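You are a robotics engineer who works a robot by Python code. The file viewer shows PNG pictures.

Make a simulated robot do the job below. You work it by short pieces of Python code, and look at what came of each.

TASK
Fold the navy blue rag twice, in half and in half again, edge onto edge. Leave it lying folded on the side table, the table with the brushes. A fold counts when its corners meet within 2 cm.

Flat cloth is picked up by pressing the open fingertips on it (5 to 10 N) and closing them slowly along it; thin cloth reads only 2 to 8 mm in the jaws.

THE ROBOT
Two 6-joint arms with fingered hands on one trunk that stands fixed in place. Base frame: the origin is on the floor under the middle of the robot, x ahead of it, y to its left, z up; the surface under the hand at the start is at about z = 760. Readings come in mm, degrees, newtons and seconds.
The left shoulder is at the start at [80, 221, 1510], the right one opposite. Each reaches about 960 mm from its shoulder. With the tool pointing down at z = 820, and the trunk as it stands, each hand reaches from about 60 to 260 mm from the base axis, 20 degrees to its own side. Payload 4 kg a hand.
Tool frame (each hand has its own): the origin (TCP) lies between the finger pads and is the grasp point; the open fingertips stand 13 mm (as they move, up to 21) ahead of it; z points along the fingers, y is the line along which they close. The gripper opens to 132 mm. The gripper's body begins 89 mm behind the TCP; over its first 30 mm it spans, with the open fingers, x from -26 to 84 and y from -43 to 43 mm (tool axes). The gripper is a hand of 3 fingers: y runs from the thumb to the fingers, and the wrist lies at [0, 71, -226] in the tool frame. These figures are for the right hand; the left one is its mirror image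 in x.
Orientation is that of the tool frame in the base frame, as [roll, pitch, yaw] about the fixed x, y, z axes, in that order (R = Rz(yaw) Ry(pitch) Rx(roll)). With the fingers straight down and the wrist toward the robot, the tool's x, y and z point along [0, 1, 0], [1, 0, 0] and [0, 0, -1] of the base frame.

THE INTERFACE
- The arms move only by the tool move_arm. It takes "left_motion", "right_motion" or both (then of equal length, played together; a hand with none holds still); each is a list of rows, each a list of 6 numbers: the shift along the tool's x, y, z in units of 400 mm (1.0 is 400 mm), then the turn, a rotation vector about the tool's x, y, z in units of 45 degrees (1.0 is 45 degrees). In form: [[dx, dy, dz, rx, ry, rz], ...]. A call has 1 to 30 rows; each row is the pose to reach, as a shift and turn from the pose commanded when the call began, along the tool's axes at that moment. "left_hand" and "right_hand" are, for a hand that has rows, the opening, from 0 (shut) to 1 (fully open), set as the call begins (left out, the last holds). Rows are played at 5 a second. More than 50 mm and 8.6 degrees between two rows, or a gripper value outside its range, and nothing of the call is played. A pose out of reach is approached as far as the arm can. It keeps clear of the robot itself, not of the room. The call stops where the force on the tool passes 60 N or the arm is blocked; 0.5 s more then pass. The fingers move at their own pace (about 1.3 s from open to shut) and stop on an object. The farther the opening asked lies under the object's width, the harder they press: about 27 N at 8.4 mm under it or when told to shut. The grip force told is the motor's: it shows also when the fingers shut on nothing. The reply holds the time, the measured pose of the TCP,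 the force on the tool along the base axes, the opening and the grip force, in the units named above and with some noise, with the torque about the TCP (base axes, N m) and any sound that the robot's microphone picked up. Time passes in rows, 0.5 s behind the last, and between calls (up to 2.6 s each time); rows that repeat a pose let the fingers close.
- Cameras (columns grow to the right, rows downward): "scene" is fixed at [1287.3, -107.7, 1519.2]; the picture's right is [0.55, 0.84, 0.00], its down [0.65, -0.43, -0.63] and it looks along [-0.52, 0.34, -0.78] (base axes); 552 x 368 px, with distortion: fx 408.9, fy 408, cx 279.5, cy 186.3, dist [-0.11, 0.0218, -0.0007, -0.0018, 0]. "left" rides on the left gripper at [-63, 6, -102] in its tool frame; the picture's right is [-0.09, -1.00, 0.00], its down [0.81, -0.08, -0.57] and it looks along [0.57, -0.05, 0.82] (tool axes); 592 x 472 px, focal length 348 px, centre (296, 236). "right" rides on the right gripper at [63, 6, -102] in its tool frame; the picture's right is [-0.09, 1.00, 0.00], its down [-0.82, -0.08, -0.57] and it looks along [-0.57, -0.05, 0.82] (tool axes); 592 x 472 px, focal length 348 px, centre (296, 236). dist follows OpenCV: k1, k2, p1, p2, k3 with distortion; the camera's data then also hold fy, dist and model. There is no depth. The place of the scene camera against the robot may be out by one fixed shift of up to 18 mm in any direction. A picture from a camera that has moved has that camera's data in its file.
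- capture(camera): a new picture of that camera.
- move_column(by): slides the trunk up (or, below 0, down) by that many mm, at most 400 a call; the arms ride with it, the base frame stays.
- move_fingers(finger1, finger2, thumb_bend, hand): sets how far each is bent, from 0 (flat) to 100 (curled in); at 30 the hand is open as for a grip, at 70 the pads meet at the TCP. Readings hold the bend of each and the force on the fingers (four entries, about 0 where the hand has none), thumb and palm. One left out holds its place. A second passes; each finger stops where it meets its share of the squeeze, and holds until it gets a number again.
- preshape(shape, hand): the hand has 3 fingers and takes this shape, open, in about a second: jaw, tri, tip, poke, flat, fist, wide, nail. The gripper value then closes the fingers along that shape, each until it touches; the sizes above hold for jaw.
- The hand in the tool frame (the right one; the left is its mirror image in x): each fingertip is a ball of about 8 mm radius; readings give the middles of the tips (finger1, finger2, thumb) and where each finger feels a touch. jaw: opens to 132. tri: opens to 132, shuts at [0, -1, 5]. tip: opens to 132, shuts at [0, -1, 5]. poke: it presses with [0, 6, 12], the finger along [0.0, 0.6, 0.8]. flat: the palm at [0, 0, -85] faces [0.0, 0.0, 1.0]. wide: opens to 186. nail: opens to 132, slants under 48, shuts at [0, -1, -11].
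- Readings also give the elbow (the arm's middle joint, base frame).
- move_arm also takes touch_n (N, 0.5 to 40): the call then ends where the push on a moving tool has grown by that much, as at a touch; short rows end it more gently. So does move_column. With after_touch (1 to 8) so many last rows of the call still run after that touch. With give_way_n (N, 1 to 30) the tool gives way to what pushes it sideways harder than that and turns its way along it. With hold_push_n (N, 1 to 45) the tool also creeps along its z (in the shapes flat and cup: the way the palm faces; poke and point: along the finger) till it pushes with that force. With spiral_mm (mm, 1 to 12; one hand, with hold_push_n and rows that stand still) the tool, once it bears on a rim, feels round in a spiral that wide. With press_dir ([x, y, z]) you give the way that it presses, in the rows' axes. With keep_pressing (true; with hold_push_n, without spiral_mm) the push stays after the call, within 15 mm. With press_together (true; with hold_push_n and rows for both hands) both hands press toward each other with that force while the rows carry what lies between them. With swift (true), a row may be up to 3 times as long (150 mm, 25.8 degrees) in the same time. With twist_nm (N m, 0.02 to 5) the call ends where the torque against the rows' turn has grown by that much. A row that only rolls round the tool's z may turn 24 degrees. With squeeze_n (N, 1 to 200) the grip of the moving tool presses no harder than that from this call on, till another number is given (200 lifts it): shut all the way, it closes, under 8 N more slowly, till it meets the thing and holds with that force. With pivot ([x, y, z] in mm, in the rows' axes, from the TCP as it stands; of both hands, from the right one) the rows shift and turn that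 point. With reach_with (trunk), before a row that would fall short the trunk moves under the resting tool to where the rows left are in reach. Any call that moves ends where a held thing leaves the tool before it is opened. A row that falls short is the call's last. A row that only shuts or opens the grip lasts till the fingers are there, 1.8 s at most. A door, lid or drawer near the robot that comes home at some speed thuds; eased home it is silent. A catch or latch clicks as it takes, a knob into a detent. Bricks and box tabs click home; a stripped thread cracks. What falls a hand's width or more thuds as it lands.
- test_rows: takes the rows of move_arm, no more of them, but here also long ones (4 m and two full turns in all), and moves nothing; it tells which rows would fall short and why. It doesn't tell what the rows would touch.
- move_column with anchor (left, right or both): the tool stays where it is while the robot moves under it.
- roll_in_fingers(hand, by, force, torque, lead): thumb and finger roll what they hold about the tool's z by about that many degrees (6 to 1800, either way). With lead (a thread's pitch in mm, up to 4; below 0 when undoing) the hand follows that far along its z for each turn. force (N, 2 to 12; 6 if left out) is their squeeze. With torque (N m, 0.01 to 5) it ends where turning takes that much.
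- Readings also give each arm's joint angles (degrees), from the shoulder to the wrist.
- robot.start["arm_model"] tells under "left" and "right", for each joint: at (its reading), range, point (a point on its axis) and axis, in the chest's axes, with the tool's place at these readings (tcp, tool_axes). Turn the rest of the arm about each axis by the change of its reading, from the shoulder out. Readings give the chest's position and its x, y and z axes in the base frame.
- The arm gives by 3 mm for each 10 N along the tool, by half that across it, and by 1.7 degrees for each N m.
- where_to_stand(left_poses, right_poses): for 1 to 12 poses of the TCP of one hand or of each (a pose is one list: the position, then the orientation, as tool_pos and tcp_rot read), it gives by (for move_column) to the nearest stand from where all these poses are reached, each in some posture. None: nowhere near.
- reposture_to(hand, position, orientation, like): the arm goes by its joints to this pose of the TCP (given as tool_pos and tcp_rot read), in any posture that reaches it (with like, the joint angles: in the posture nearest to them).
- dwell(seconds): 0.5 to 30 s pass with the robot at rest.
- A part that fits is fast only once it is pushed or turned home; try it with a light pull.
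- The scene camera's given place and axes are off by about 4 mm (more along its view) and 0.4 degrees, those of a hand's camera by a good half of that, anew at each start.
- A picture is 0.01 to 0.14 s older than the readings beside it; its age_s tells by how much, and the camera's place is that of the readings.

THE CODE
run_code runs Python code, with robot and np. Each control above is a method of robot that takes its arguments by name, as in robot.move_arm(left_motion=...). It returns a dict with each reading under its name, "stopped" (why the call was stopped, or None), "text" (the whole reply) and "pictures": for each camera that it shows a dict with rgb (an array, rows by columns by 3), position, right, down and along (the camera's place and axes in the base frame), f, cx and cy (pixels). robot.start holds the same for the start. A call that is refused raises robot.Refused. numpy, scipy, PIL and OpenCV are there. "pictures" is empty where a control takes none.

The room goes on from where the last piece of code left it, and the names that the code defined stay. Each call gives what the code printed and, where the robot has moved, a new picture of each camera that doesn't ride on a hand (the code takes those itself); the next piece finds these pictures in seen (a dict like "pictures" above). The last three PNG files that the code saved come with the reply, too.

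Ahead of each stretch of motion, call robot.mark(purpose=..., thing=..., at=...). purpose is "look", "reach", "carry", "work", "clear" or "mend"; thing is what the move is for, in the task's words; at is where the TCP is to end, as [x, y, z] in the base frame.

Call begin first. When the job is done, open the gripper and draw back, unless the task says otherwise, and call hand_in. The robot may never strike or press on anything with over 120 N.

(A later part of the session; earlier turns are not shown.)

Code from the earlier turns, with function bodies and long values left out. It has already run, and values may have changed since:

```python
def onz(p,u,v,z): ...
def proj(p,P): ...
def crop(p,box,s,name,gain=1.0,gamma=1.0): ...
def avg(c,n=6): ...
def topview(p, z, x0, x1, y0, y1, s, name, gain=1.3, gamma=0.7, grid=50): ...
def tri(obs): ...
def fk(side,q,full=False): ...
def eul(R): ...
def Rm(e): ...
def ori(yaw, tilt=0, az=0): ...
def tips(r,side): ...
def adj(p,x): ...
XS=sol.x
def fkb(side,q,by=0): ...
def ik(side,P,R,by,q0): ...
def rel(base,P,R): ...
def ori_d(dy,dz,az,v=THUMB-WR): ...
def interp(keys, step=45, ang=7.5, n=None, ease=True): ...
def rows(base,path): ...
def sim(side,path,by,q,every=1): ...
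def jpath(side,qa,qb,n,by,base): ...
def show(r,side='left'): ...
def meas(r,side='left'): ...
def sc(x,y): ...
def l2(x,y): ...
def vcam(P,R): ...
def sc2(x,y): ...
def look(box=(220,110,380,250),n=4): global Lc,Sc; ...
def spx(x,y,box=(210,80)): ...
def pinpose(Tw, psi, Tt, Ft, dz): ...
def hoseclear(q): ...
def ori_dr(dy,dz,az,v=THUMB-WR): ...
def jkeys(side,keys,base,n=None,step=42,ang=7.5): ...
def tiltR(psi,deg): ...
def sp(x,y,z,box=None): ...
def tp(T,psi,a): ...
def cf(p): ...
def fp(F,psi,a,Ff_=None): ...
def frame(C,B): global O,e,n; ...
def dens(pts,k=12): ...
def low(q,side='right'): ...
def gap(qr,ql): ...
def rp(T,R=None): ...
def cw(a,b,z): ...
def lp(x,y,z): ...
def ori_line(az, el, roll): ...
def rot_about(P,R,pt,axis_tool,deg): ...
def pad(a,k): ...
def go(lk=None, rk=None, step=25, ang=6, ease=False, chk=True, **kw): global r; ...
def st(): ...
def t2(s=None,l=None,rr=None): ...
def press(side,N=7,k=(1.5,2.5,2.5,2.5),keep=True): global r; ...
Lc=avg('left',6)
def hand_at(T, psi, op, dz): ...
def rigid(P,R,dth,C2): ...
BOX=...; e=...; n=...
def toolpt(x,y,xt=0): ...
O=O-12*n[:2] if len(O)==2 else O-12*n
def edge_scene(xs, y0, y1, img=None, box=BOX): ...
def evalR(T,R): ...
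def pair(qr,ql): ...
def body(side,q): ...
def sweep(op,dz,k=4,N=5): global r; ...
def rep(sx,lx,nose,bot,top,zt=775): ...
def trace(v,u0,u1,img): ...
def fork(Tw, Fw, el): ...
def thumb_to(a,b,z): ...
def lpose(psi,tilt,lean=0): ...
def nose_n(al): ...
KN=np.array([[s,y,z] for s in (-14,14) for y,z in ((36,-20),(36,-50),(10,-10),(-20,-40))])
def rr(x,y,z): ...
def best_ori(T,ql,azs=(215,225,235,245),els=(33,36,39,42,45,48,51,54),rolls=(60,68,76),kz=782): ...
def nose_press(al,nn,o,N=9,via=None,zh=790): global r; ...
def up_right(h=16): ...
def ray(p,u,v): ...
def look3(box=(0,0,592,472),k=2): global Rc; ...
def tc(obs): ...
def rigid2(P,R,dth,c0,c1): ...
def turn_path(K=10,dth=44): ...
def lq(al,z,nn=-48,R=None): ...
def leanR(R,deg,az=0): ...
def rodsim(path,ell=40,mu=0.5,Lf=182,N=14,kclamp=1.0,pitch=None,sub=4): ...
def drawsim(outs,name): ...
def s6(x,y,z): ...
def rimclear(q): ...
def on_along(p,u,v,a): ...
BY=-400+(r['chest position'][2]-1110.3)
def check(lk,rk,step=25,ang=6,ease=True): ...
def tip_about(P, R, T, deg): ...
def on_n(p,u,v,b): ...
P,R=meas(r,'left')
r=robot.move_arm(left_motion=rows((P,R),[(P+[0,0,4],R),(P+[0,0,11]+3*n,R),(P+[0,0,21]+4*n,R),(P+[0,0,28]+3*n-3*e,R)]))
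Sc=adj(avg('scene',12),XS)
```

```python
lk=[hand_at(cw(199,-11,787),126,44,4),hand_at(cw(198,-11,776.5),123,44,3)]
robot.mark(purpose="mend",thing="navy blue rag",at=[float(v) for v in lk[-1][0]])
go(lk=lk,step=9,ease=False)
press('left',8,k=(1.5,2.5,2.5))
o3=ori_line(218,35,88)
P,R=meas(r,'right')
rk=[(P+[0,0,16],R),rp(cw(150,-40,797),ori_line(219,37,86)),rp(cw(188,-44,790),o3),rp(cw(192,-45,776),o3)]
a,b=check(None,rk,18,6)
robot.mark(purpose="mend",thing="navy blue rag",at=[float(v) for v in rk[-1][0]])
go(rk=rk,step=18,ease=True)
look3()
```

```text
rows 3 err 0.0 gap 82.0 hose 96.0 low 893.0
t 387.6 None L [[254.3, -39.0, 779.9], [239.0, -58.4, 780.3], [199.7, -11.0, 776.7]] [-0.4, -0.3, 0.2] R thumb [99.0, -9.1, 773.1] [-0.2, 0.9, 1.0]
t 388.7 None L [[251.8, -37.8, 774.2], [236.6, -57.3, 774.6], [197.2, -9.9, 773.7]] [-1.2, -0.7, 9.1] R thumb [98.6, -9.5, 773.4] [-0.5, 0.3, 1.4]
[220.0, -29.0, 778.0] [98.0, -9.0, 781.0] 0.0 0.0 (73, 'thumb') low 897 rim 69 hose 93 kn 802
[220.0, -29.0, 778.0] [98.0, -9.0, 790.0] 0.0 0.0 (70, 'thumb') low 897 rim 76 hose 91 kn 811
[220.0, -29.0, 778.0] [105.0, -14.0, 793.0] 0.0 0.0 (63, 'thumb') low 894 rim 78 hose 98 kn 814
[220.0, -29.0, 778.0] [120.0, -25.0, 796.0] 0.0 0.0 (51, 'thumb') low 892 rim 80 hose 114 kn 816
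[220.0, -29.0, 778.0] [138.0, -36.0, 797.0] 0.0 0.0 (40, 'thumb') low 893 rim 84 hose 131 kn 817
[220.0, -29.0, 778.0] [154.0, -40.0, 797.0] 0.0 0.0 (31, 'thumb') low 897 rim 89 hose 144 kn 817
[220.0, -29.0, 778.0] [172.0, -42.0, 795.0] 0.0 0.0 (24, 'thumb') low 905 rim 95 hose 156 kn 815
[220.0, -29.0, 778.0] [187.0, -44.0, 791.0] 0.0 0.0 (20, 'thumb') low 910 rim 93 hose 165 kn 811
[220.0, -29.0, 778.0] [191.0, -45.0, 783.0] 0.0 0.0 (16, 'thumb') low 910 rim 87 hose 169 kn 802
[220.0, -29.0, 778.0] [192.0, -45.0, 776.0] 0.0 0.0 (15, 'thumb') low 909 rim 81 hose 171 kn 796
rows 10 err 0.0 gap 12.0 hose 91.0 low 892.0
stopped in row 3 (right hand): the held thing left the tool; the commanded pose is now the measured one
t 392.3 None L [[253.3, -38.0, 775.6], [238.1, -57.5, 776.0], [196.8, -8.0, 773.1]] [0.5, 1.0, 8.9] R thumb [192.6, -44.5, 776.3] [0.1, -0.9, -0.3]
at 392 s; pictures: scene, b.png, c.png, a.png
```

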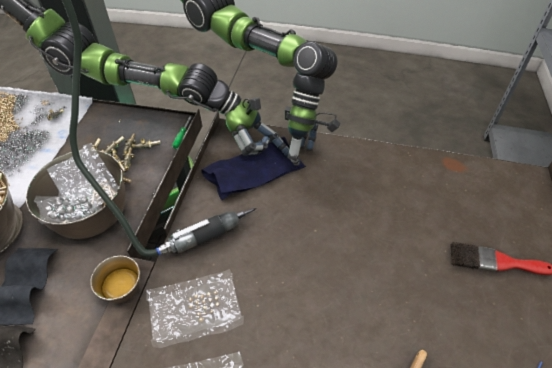

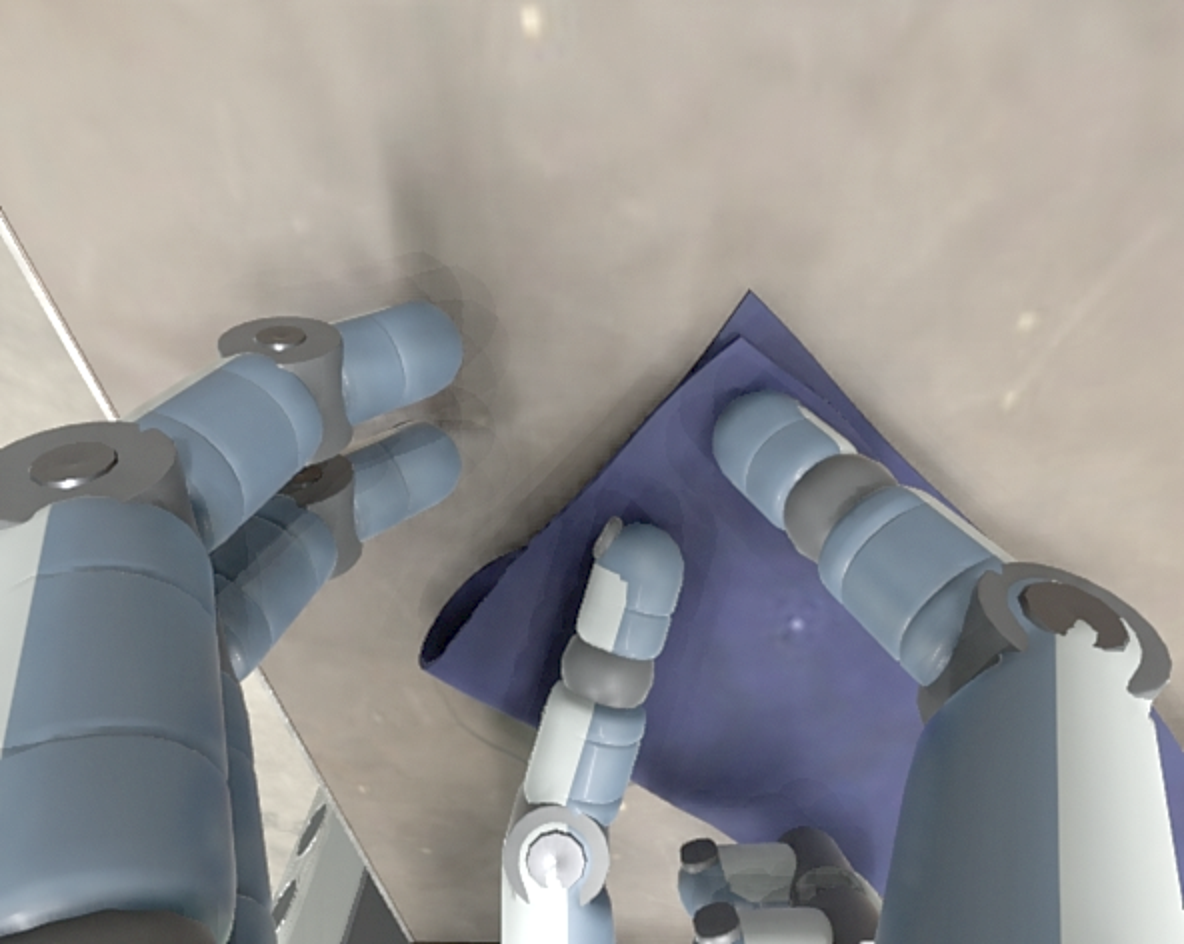

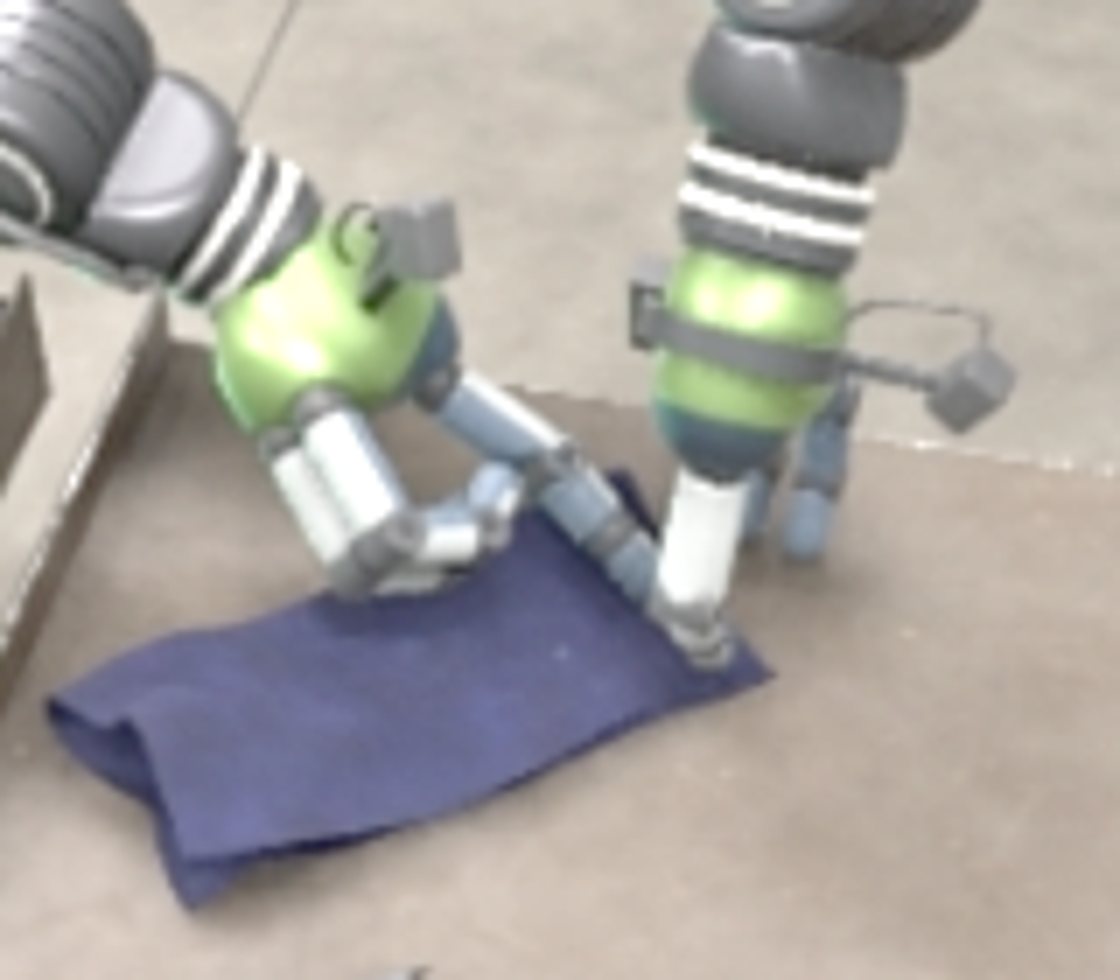

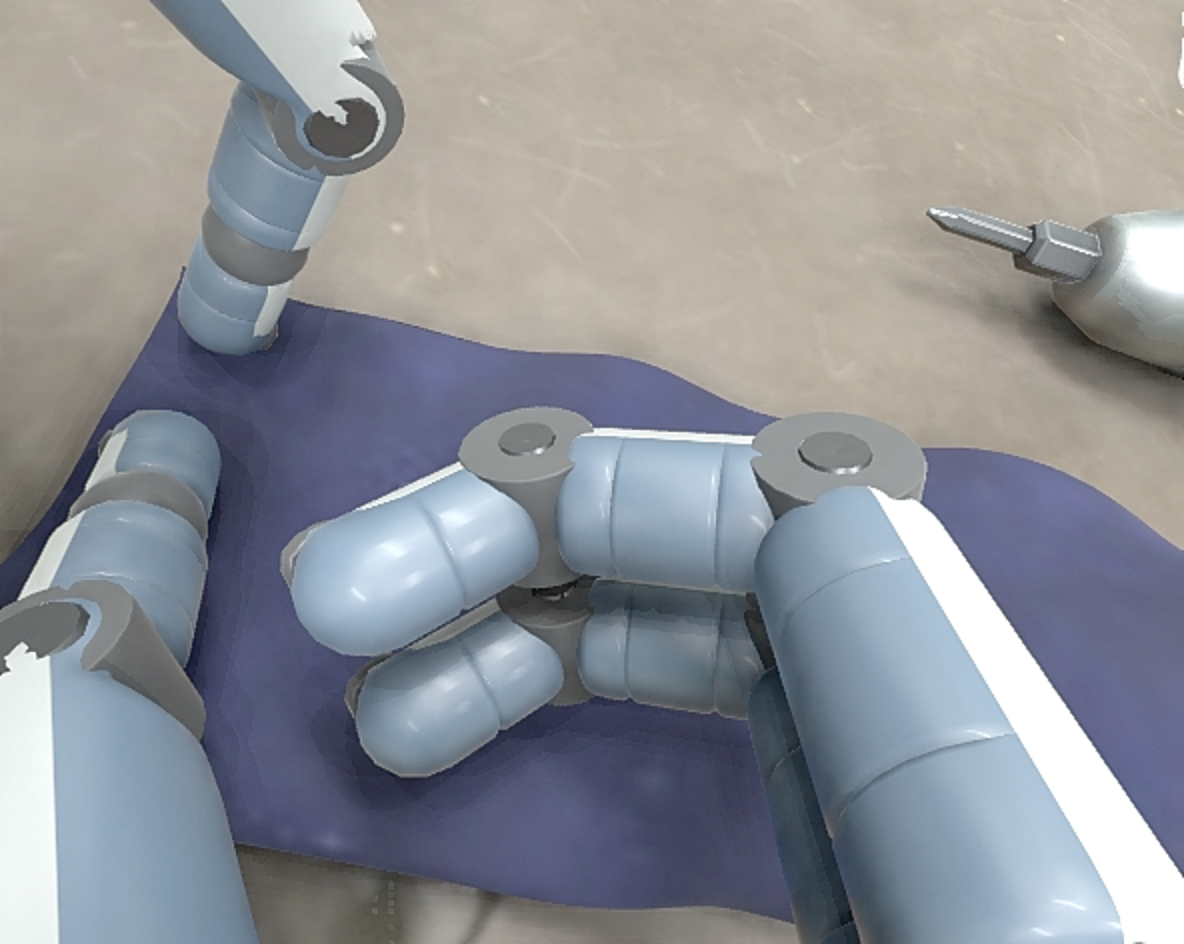

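```python
P,R=meas(r,'right'); dn=(R.T@np.array([0,0,-1.])).tolist()
robot.mark(purpose="mend",thing="navy blue rag",at=[float(v) for v in P-44*n-2*e+[0,0,-3]])
path=[(P+[0,0,-2.5],R),(P+[0,0,-3]-2*n,R)]+[(P+[0,0,-3]+(-44*n-2*e)*s,R) for s in (0.15,0.3,0.47,0.64,0.8,0.93,1)]
r=robot.move_arm(right_motion=rows((P,R),path),hold_push_n=1.5,press_dir=dn,keep_pressing=True); st()
press('right',9,k=(1,2,2,2))
look3()
```

```text
t 394.5 None L [[252.9, -38.0, 775.5], [237.7, -57.4, 775.9], [197.9, -10.0, 772.7]] [-0.1, 0.0, 8.3] R thumb [189.3, -86.4, 773.6] [2.0, -0.4, 2.8]
t 395.4 None L [[254.2, -40.2, 775.4], [238.9, -59.7, 775.8], [198.7, -12.0, 772.6]] [0.6, 0.9, 7.8] R thumb [189.8, -87.5, 771.7] [2.1, -0.4, 7.3]
at 395 s; pictures: scene, b.png, c.png, a.png
```

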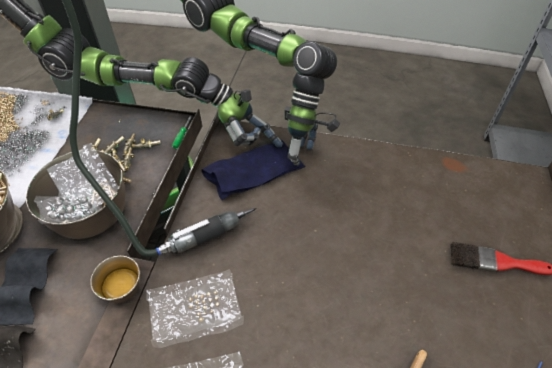

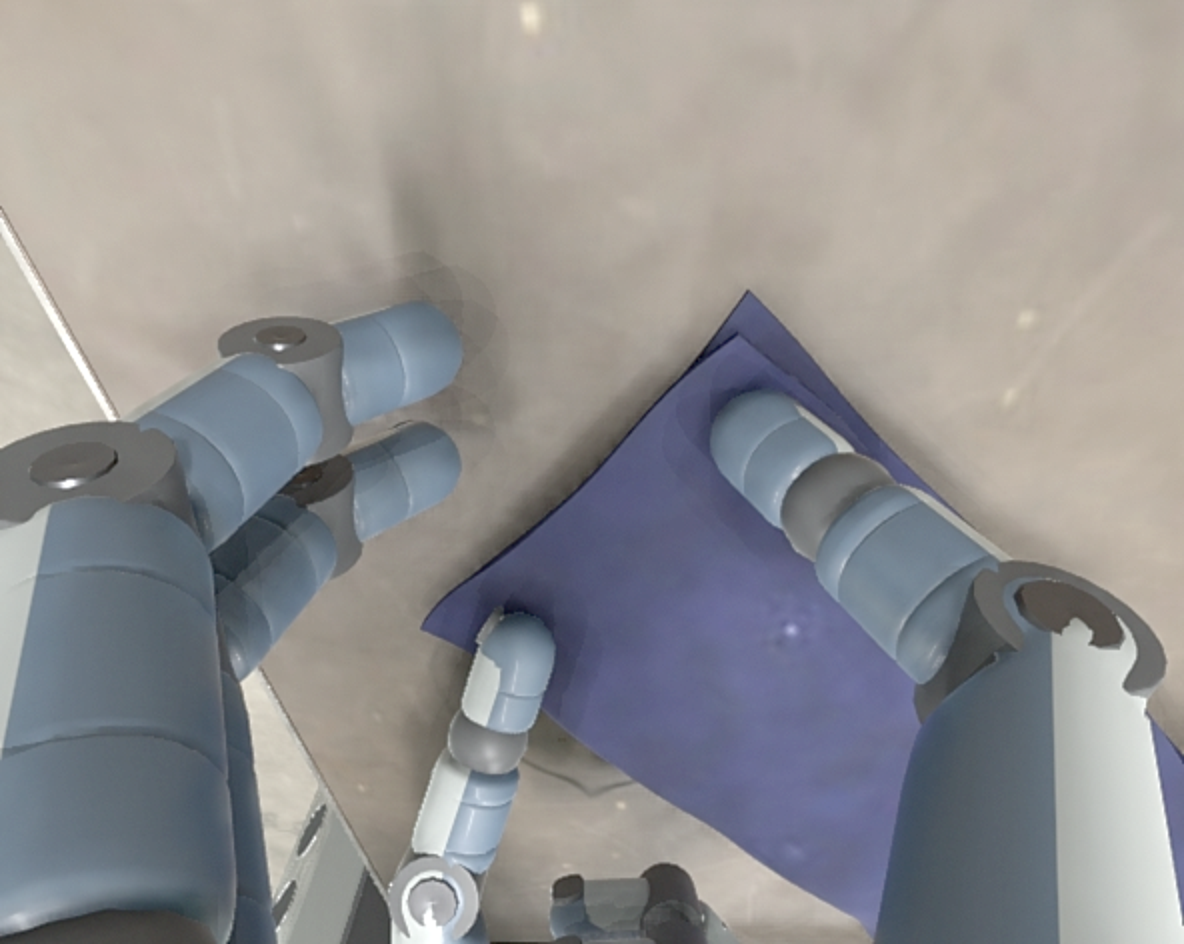

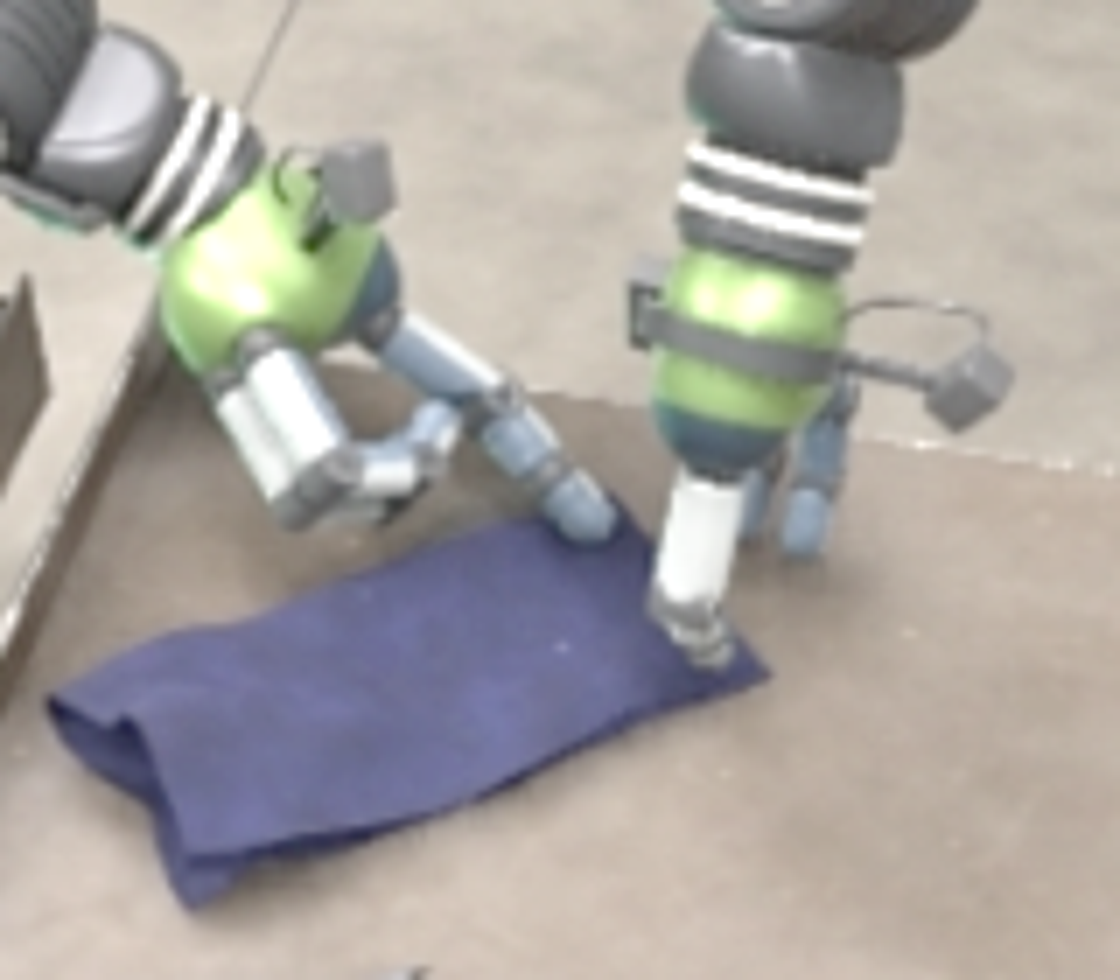

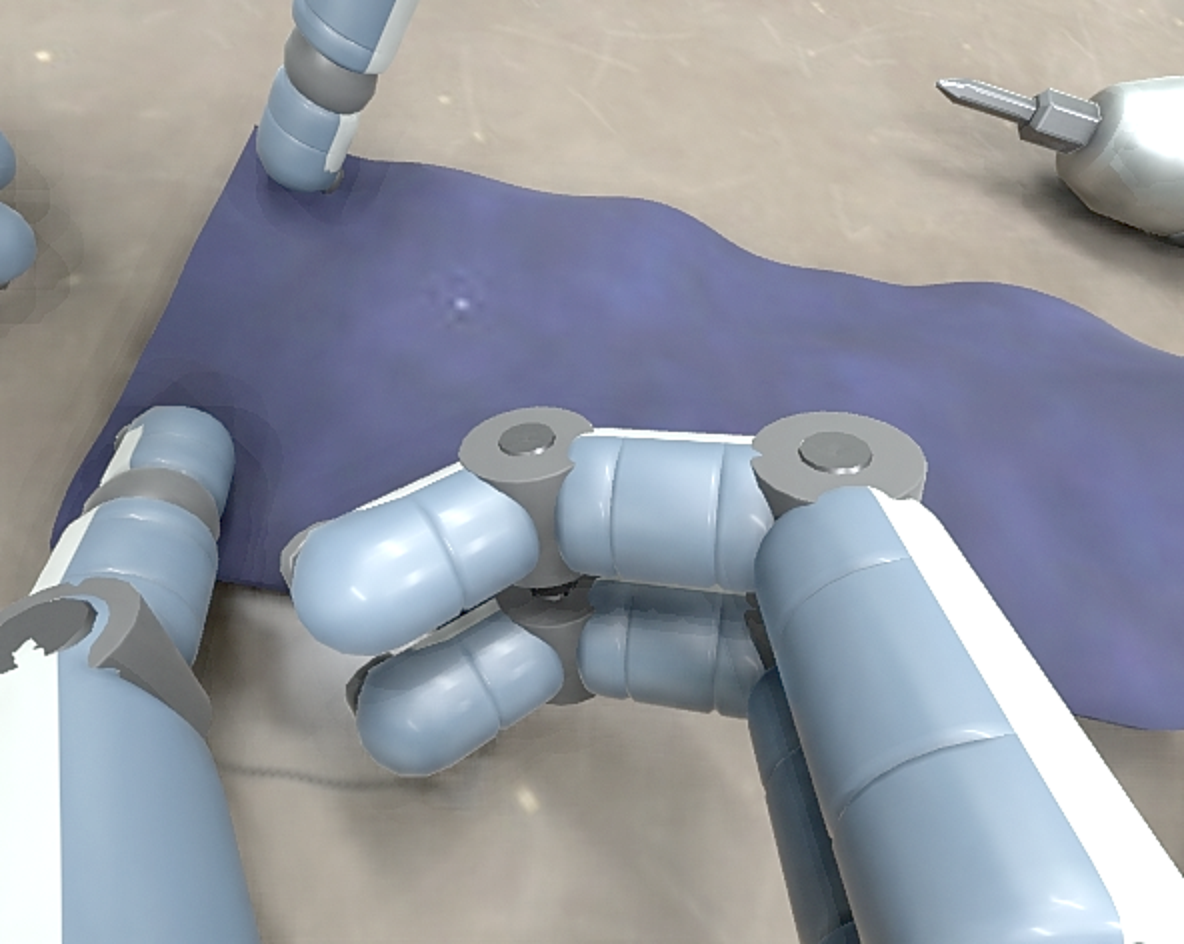

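```python
print('hem',[lp(x,y,770).tolist() for x,y in [(421,629),(545,712),(632,780),(720,835),(800,885),(870,925)]])
P,R=meas(r,'right'); o4=ori_line(217,34,88)
rk=[(P+[0,0,13]-2*e,R),rp(cw(168,-87,790),o4),rp(cw(157,-86,784),o4),rp(cw(156,-85,776),o4)]
robot.mark(purpose="mend",thing="navy blue rag",at=[float(v) for v in rk[-1][0]])
go(rk=rk,step=12,ease=False)
press('right',9,k=(1.5,3,3.5,3.5))
look3()
```

```text
hem [[208.4, -101.7, 770.0], [168.2, -103.2, 770.0], [131.9, -107.8, 770.0], [94.3, -108.1, 770.0], [55.1, -108.5, 770.0], [18.5, -107.2, 770.0]]
rows 5 err 0.0 gap 36.0 hose 184.0 low 868.0
t 396.9 None L [[254.1, -40.1, 775.2], [238.9, -59.6, 775.6], [199.2, -11.4, 773.2]] [-0.1, -0.3, 7.7] R thumb [156.6, -86.3, 772.8] [-1.1, 0.4, 3.2]
t 398.4 None L [[252.8, -39.1, 775.5], [237.6, -58.5, 775.9], [197.9, -10.4, 773.5]] [-0.5, -0.4, 7.5] R thumb [156.5, -86.7, 771.8] [-1.3, -0.6, 8.7]
at 398 s; pictures: scene, b.png, c.png, a.png
```

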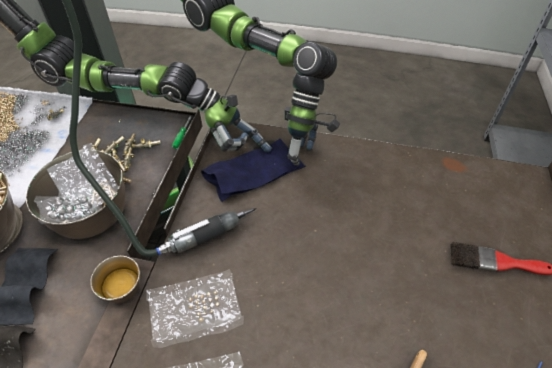

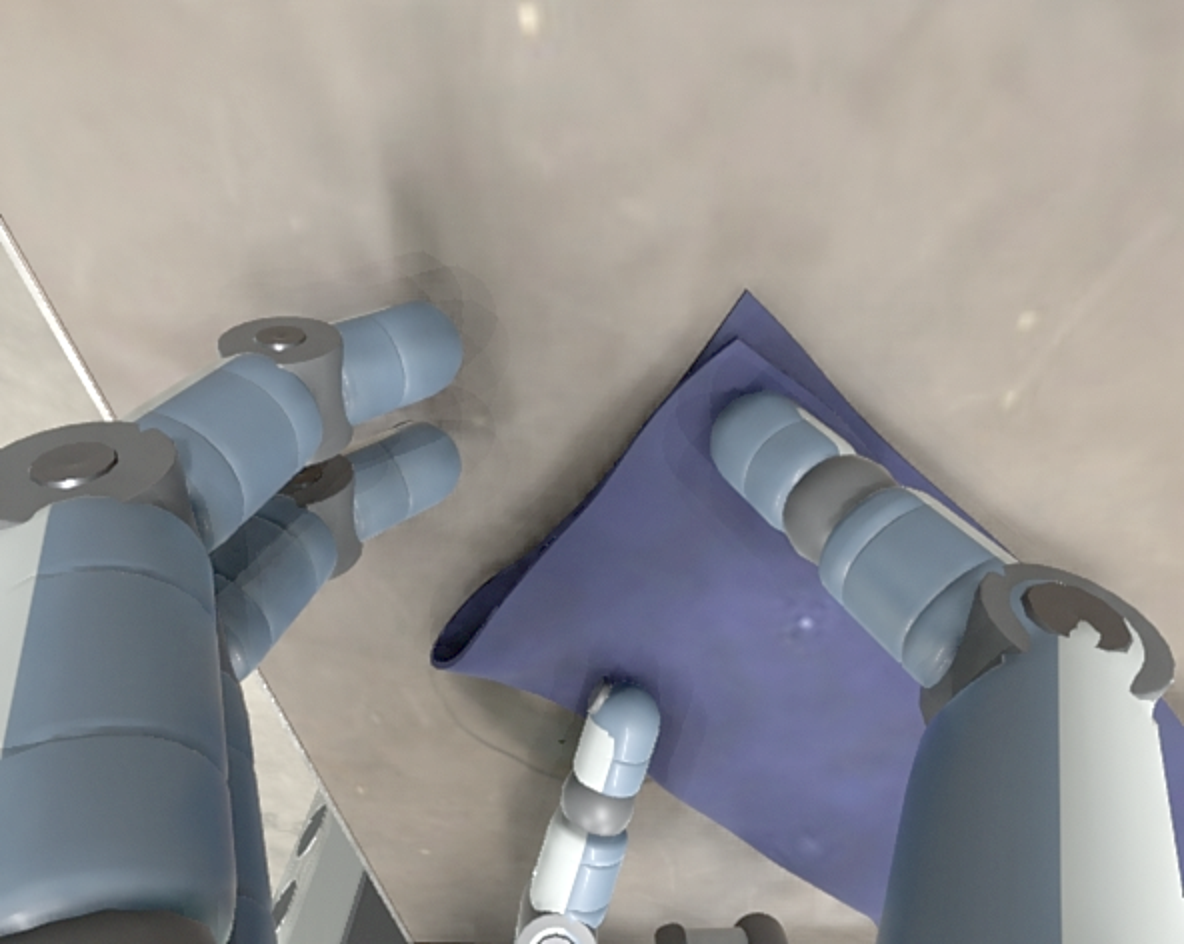

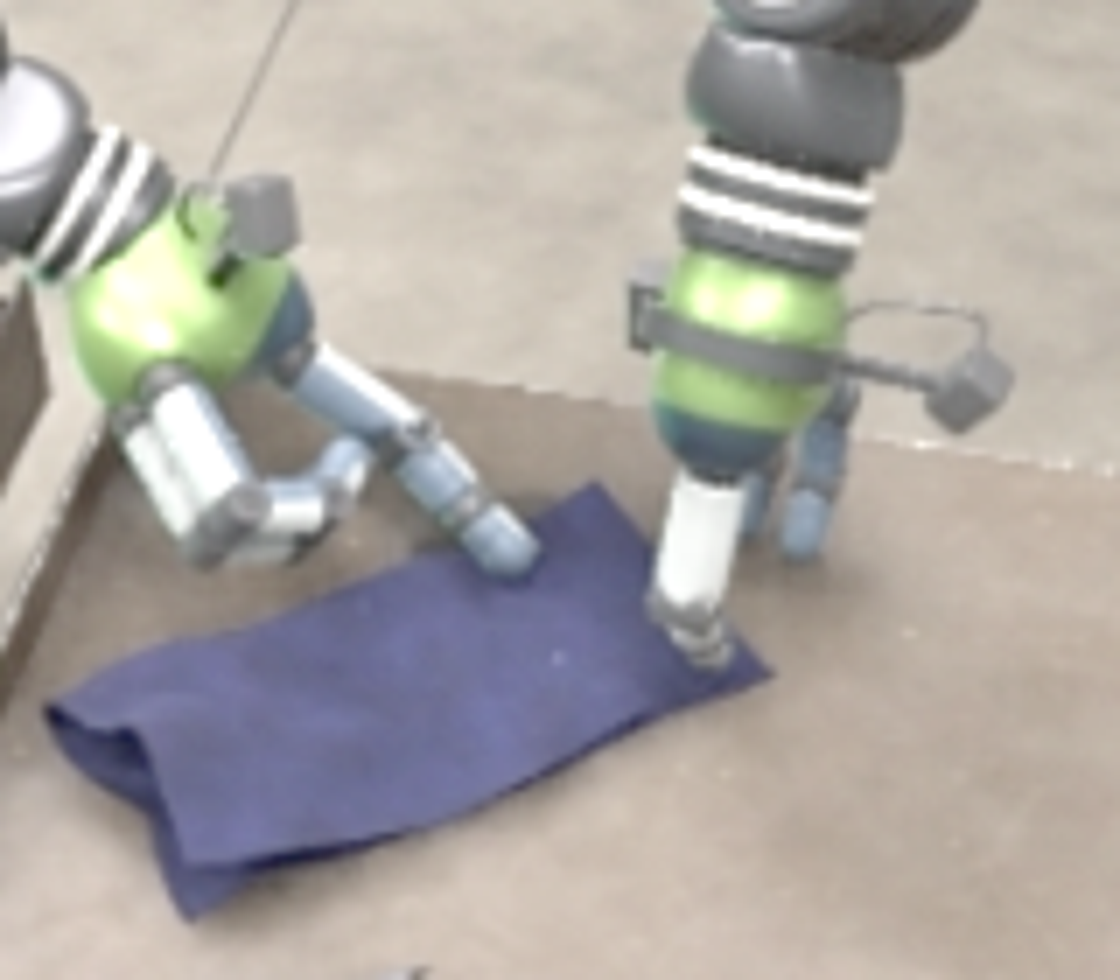

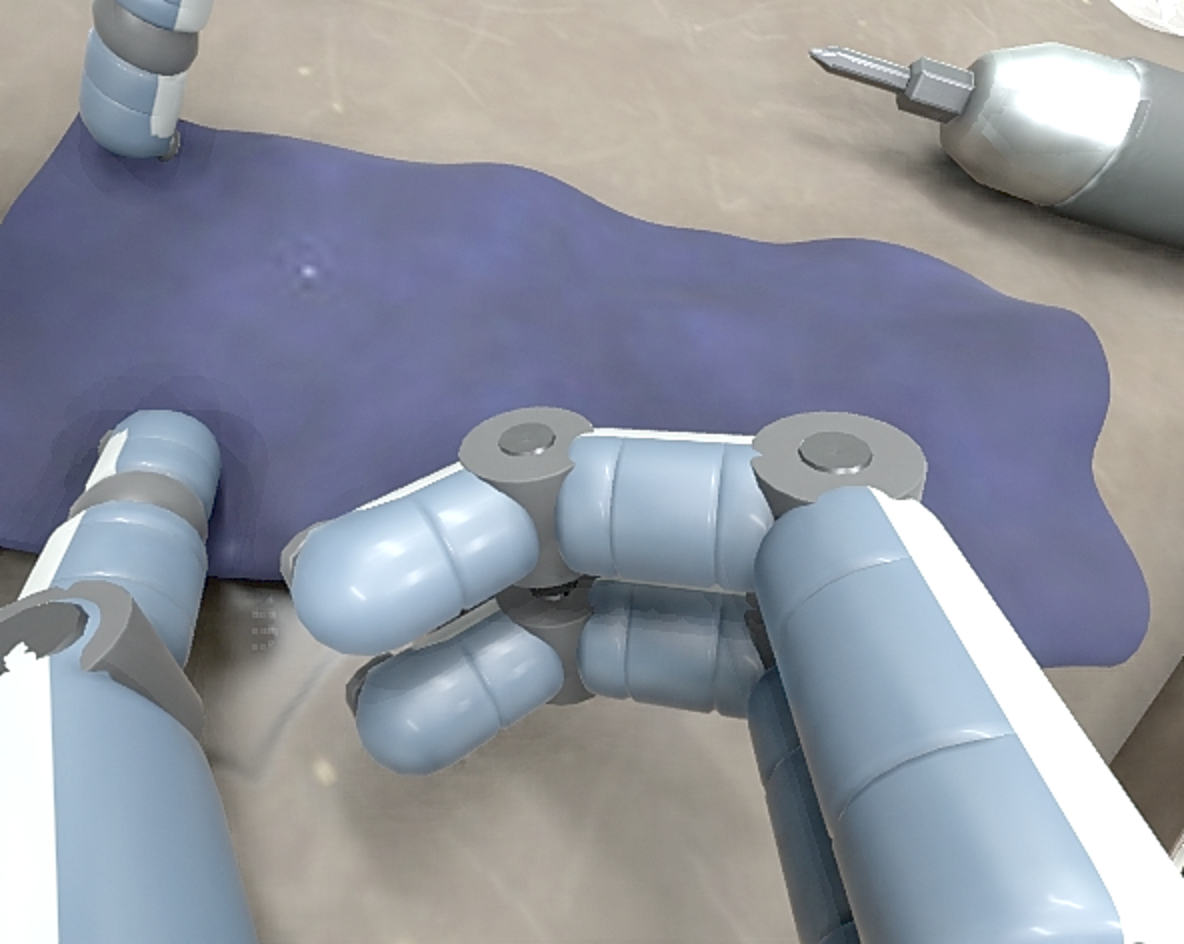

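```python
ql0=np.array(r['left_joint angles']); qr0=np.array(r['right_joint angles']); LH=32
Cw=sp(190,921,764); Bw=tri([(Sc,*spx(776,676,BOX[:2])),(Lc,*l2(745,290))])[0]; frame([Cw[0],Cw[1],0],Bw)
AX=float(np.degrees(np.arctan2(e[1],e[0])))
print('NR',cf(sp(45,708,783)),'NL',t2(s=(597,480),l=(436,666)),'D',cf(sp(178,862,775)),'bottom edge',[cf(sp(x,y,766)).tolist() for x,y in [(165,860),(150,815),(100,785)]])
Lg=hand_at(cw(-16,-48,771),AX,48,3); qg,e1=ik('left',*Lg,BY,[0,52,0,55,43,-105,92]); print(qg.round(),e1)
for T in [(14,-88),(50,-90),(85,-90),(128,-88)]:
    res=[]
    for az in (186,193,200,207,214,221,228):
        for el in (21,24,28,32,36,40):
            R_=ori_line(az,el,92); P_,_=rp(cw(*T,773),R_); q2,e2=ik('right',P_,R_,BY,qr0); kn=P_+KN@R_.T
            if e2<1 and low(q2)>=816 and rimclear(q2)>=18 and hoseclear(q2)[0]>27: res.append((gap(q2,qg),az,el,rimclear(q2),round(max(cf(k)[1] for k in kn)),round(kn[:,2].min()),pair(q2,qg)[1::2]))
    res.sort(reverse=True); print(T,res[:4])
```

```text
axis 86.5 C [756.5 103.4   0. ] B [770.3 329.2 761.6] [226.2  -0.  761.6]
NR [ -9.3 -93.5 783. ] NL ([214.1, -104.9, 775.3], 0.8) D [  4.3 -16.1 775. ] bottom edge [[3.0, -25.9, 766.0], [6.6, -46.2, 766.0], [-2.9, -66.7, 766.0]]
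[ -4.  45.   0.  52.  37. -95.  94.] 2.928371066945048e-13
(14, -88) []
(50, -90) [(11, 214, 40, 18, -78, 801, ('thumb', 'fing')), (3, 221, 40, 21, -69, 801, ('fing', 'thumb2')), (-5, 228, 36, 20, -61, 797, ('fing', 'thumb2')), (-7, 228, 40, 25, -58, 801, ('fing', 'thumb2'))]
(85, -90) [(14, 207, 36, 23, -89, 797, ('fa7', 'fa2')), (12, 214, 36, 24, -80, 797, ('fing', 'h110')), (6, 214, 40, 32, -78, 801, ('fing', 'h110')), (5, 221, 36, 23, -72, 797, ('fing', 'h110'))]
(128, -88) [(5, 214, 32, 25, -81, 793, ('fing', 'fing2')), (4, 186, 24, 22, -123, 786, ('fa6', 'up5')), (2, 200, 28, 20, -102, 790, ('fa7', 'fa2')), (-2, 214, 36, 34, -78, 797, ('fa7', 'fa3'))]
at 398 s; pictures: none, as the robot has not moved
```

```python
d=np.array([15.,23,0]); Pl,Rl=meas(r,'left'); Pr,Rr=meas(r,'right'); LH=30
robot.mark(purpose="mend",thing="navy blue rag",at=[float(v) for v in Pl+d])
go([(Pl+d,Rl)],[(Pr+d,Rr)],step=7,ease=True,hold_push_n=5)
look3()
frame(O+d,Bw+d)
ql0=np.array(r['left_joint angles']); qr0=np.array(r['right_joint angles']); LH=32
Lg=hand_at(cw(-14,-48,771),AX,48,3); qg,e1=ik('left',*Lg,BY,[0,52,0,55,43,-105,92]); print(qg.round(),e1)
for T in [(128,-84)]:
    res=[]
    for az in (186,190,194,198,202,207):
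        for el in (19,21,23,25,28):
            R_=ori_line(az,el,92); P_,_=rp(cw(*T,773),R_); q2,e2=ik('right',P_,R_,BY,qr0); kn=P_+KN@R_.T
            if e2<1 and low(q2)>=816 and rimclear(q2)>=16 and hoseclear(q2)[0]>27: res.append((gap(q2,qg),az,el,rimclear(q2),round(max(cf(k)[1] for k in kn)),round(kn[:,2].min()),pair(q2,qg)[1::2]))
    res.sort(reverse=True); print(T,res[:8])
```

```text
rows 7 err 0.0 gap 66.0 hose 187.0 low 868.0
t 400.3 None L [[285.9, -27.4, 775.3], [271.3, -47.3, 775.9], [230.2, -0.4, 773.2]] [-1.0, -1.2, 4.9] R thumb [190.4, -80.9, 770.7] [0.4, -0.2, 7.2]
axis 86.5 C [771.5 126.4   0. ] B [785.3 352.2 761.6] [226.2  -0.  761.6]
[ -1.  48.   0.  46.  37. -94.  91.] 2.74343661472602e-13
(128, -84) [(38, 194, 21, 18, -110, 783, ('fing', 'fing2')), (33, 198, 21, 17, -105, 783, ('fing', 'fing2')), (32, 190, 21, 21, -116, 783, ('fa6', 'up5')), (31, 198, 23, 24, -104, 785, ('fing', 'fing2')), (31, 194, 23, 25, -109, 785, ('fa6', 'fa1')), (27, 202, 21, 16, -100, 783, ('fing', 'fing2')), (27, 186, 19, 18, -122, 781, ('fa5', 'up5')), (26, 202, 23, 23, -98, 785, ('fing', 'fing2'))]
at 400 s; pictures: scene, b.png, c.png, a.png
```

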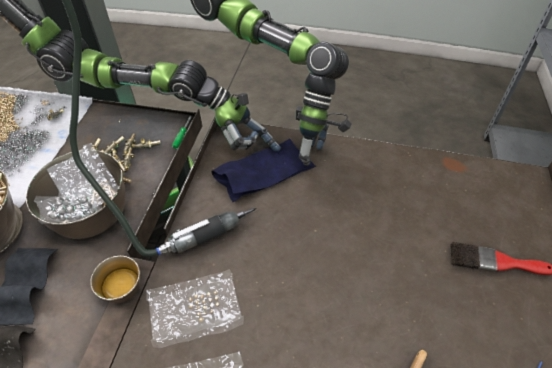

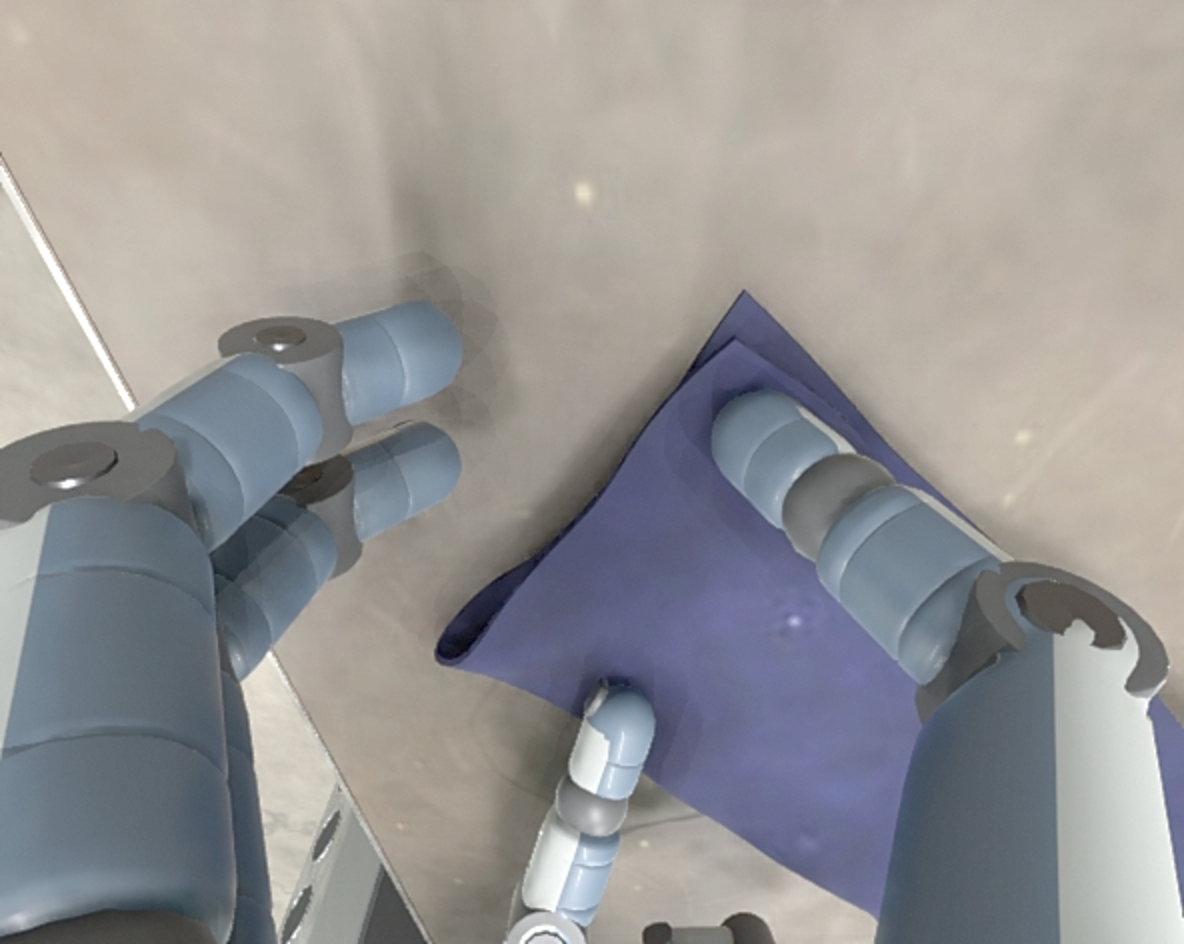

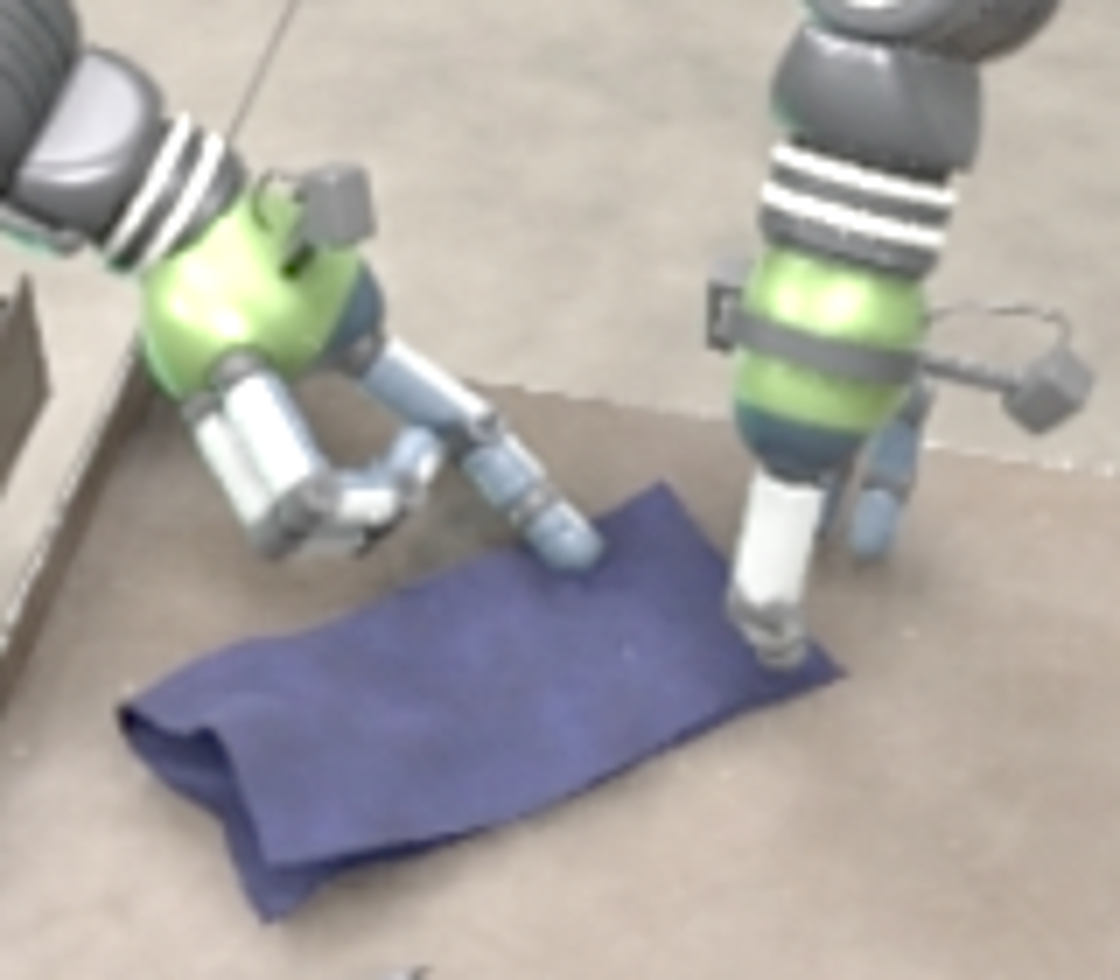

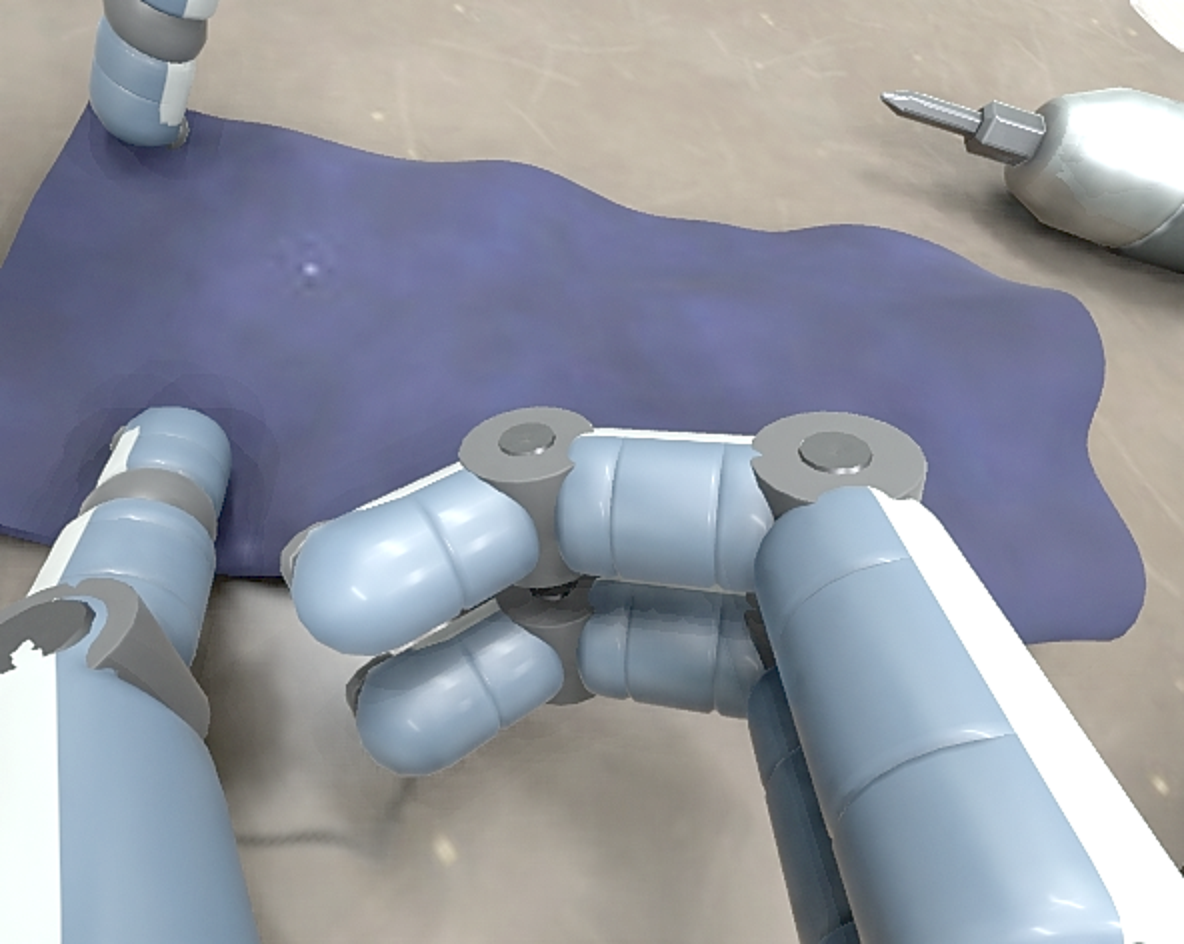

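```python
print('C',cf(sp(270,921,764)),'B',t2(s=(848,675),l=(743,291)),'NL',t2(s=(664,480),l=(440,662)))
print('hem',[lp(x,y,773).tolist() for x,y in [(580,718),(650,780),(720,825),(800,872),(875,915)]],rr(250,576,770))
o5=ori_line(192,23,92); P,R=meas(r,'right'); LH=30
rk=[(P+[0,0,14]-2*e,R),rp(cw(146,-79,794),ori_line(203,28,90)),rp(cw(130,-77,789),o5),rp(cw(128,-77,777),o5)]
a,b=check(None,rk,14,6)
robot.mark(purpose="work",thing="navy blue rag",at=[float(v) for v in rk[-1][0]])
go(rk=rk,step=14,ang=6,ease=True)
press('right',6,k=(1.5,3,3.5))
look3()
```

```text
C [-9.00e-01 -6.00e-01  7.64e+02] B ([224.3, -0.4, 762.8], 1.0) NL ([211.5, -105.8, 775.5], 0.6)
hem [[172.4, -101.5, 773.0], [141.0, -108.3, 773.0], [111.2, -109.7, 773.0], [74.8, -109.9, 773.0], [36.9, -109.6, 773.0]] [ 149.9 -114.5  770. ]
[230.0, -33.0, 779.0] [167.0, -96.0, 776.0] 0.0 0.0 (67, 'thumb') low 884 rim 65 hose 192 kn 795
[230.0, -33.0, 779.0] [166.0, -96.0, 784.0] 0.0 0.0 (69, 'thumb') low 883 rim 70 hose 189 kn 803
[230.0, -33.0, 779.0] [162.0, -90.0, 789.0] 0.0 0.0 (69, 'thumb') low 882 rim 70 hose 199 kn 807
[230.0, -33.0, 779.0] [153.0, -84.0, 792.0] 0.0 0.0 (68, 'thumb') low 881 rim 68 hose 208 kn 808
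[230.0, -33.0, 779.0] [145.0, -78.0, 794.0] 0.0 0.0 (68, 'thumb') low 880 rim 63 hose 218 kn 808
[230.0, -33.0, 779.0] [137.0, -78.0, 793.0] 0.0 0.0 (73, 'thumb') low 877 rim 54 hose 231 kn 806
[230.0, -33.0, 779.0] [130.0, -78.0, 789.0] 0.0 0.0 (77, 'thumb') low 876 rim 44 hose 244 kn 801
[230.0, -33.0, 779.0] [128.0, -77.0, 782.0] 0.0 0.0 (80, 'thumb') low 874 rim 37 hose 245 kn 794
[230.0, -33.0, 779.0] [128.0, -77.0, 777.0] 0.0 0.0 (80, 'thumb') low 873 rim 32 hose 246 kn 789
rows 9 err 0.0 gap 63.0 hose 189.0 low 873.0
t 402.5 None L [[265.2, -41.0, 776.1], [250.5, -60.9, 776.6], [209.5, -14.0, 773.8]] [0.0, -0.3, 4.3] R thumb [127.3, -78.1, 775.2] [-0.2, 0.7, 0.3]
t 403.4 None L [[263.3, -42.0, 775.0], [248.6, -61.8, 775.5], [207.6, -15.2, 773.3]] [-0.2, -0.1, 3.3] R thumb [127.4, -77.0, 772.5] [-0.4, -0.6, 6.5]
at 403 s; pictures: scene, b.png, c.png, a.png
```

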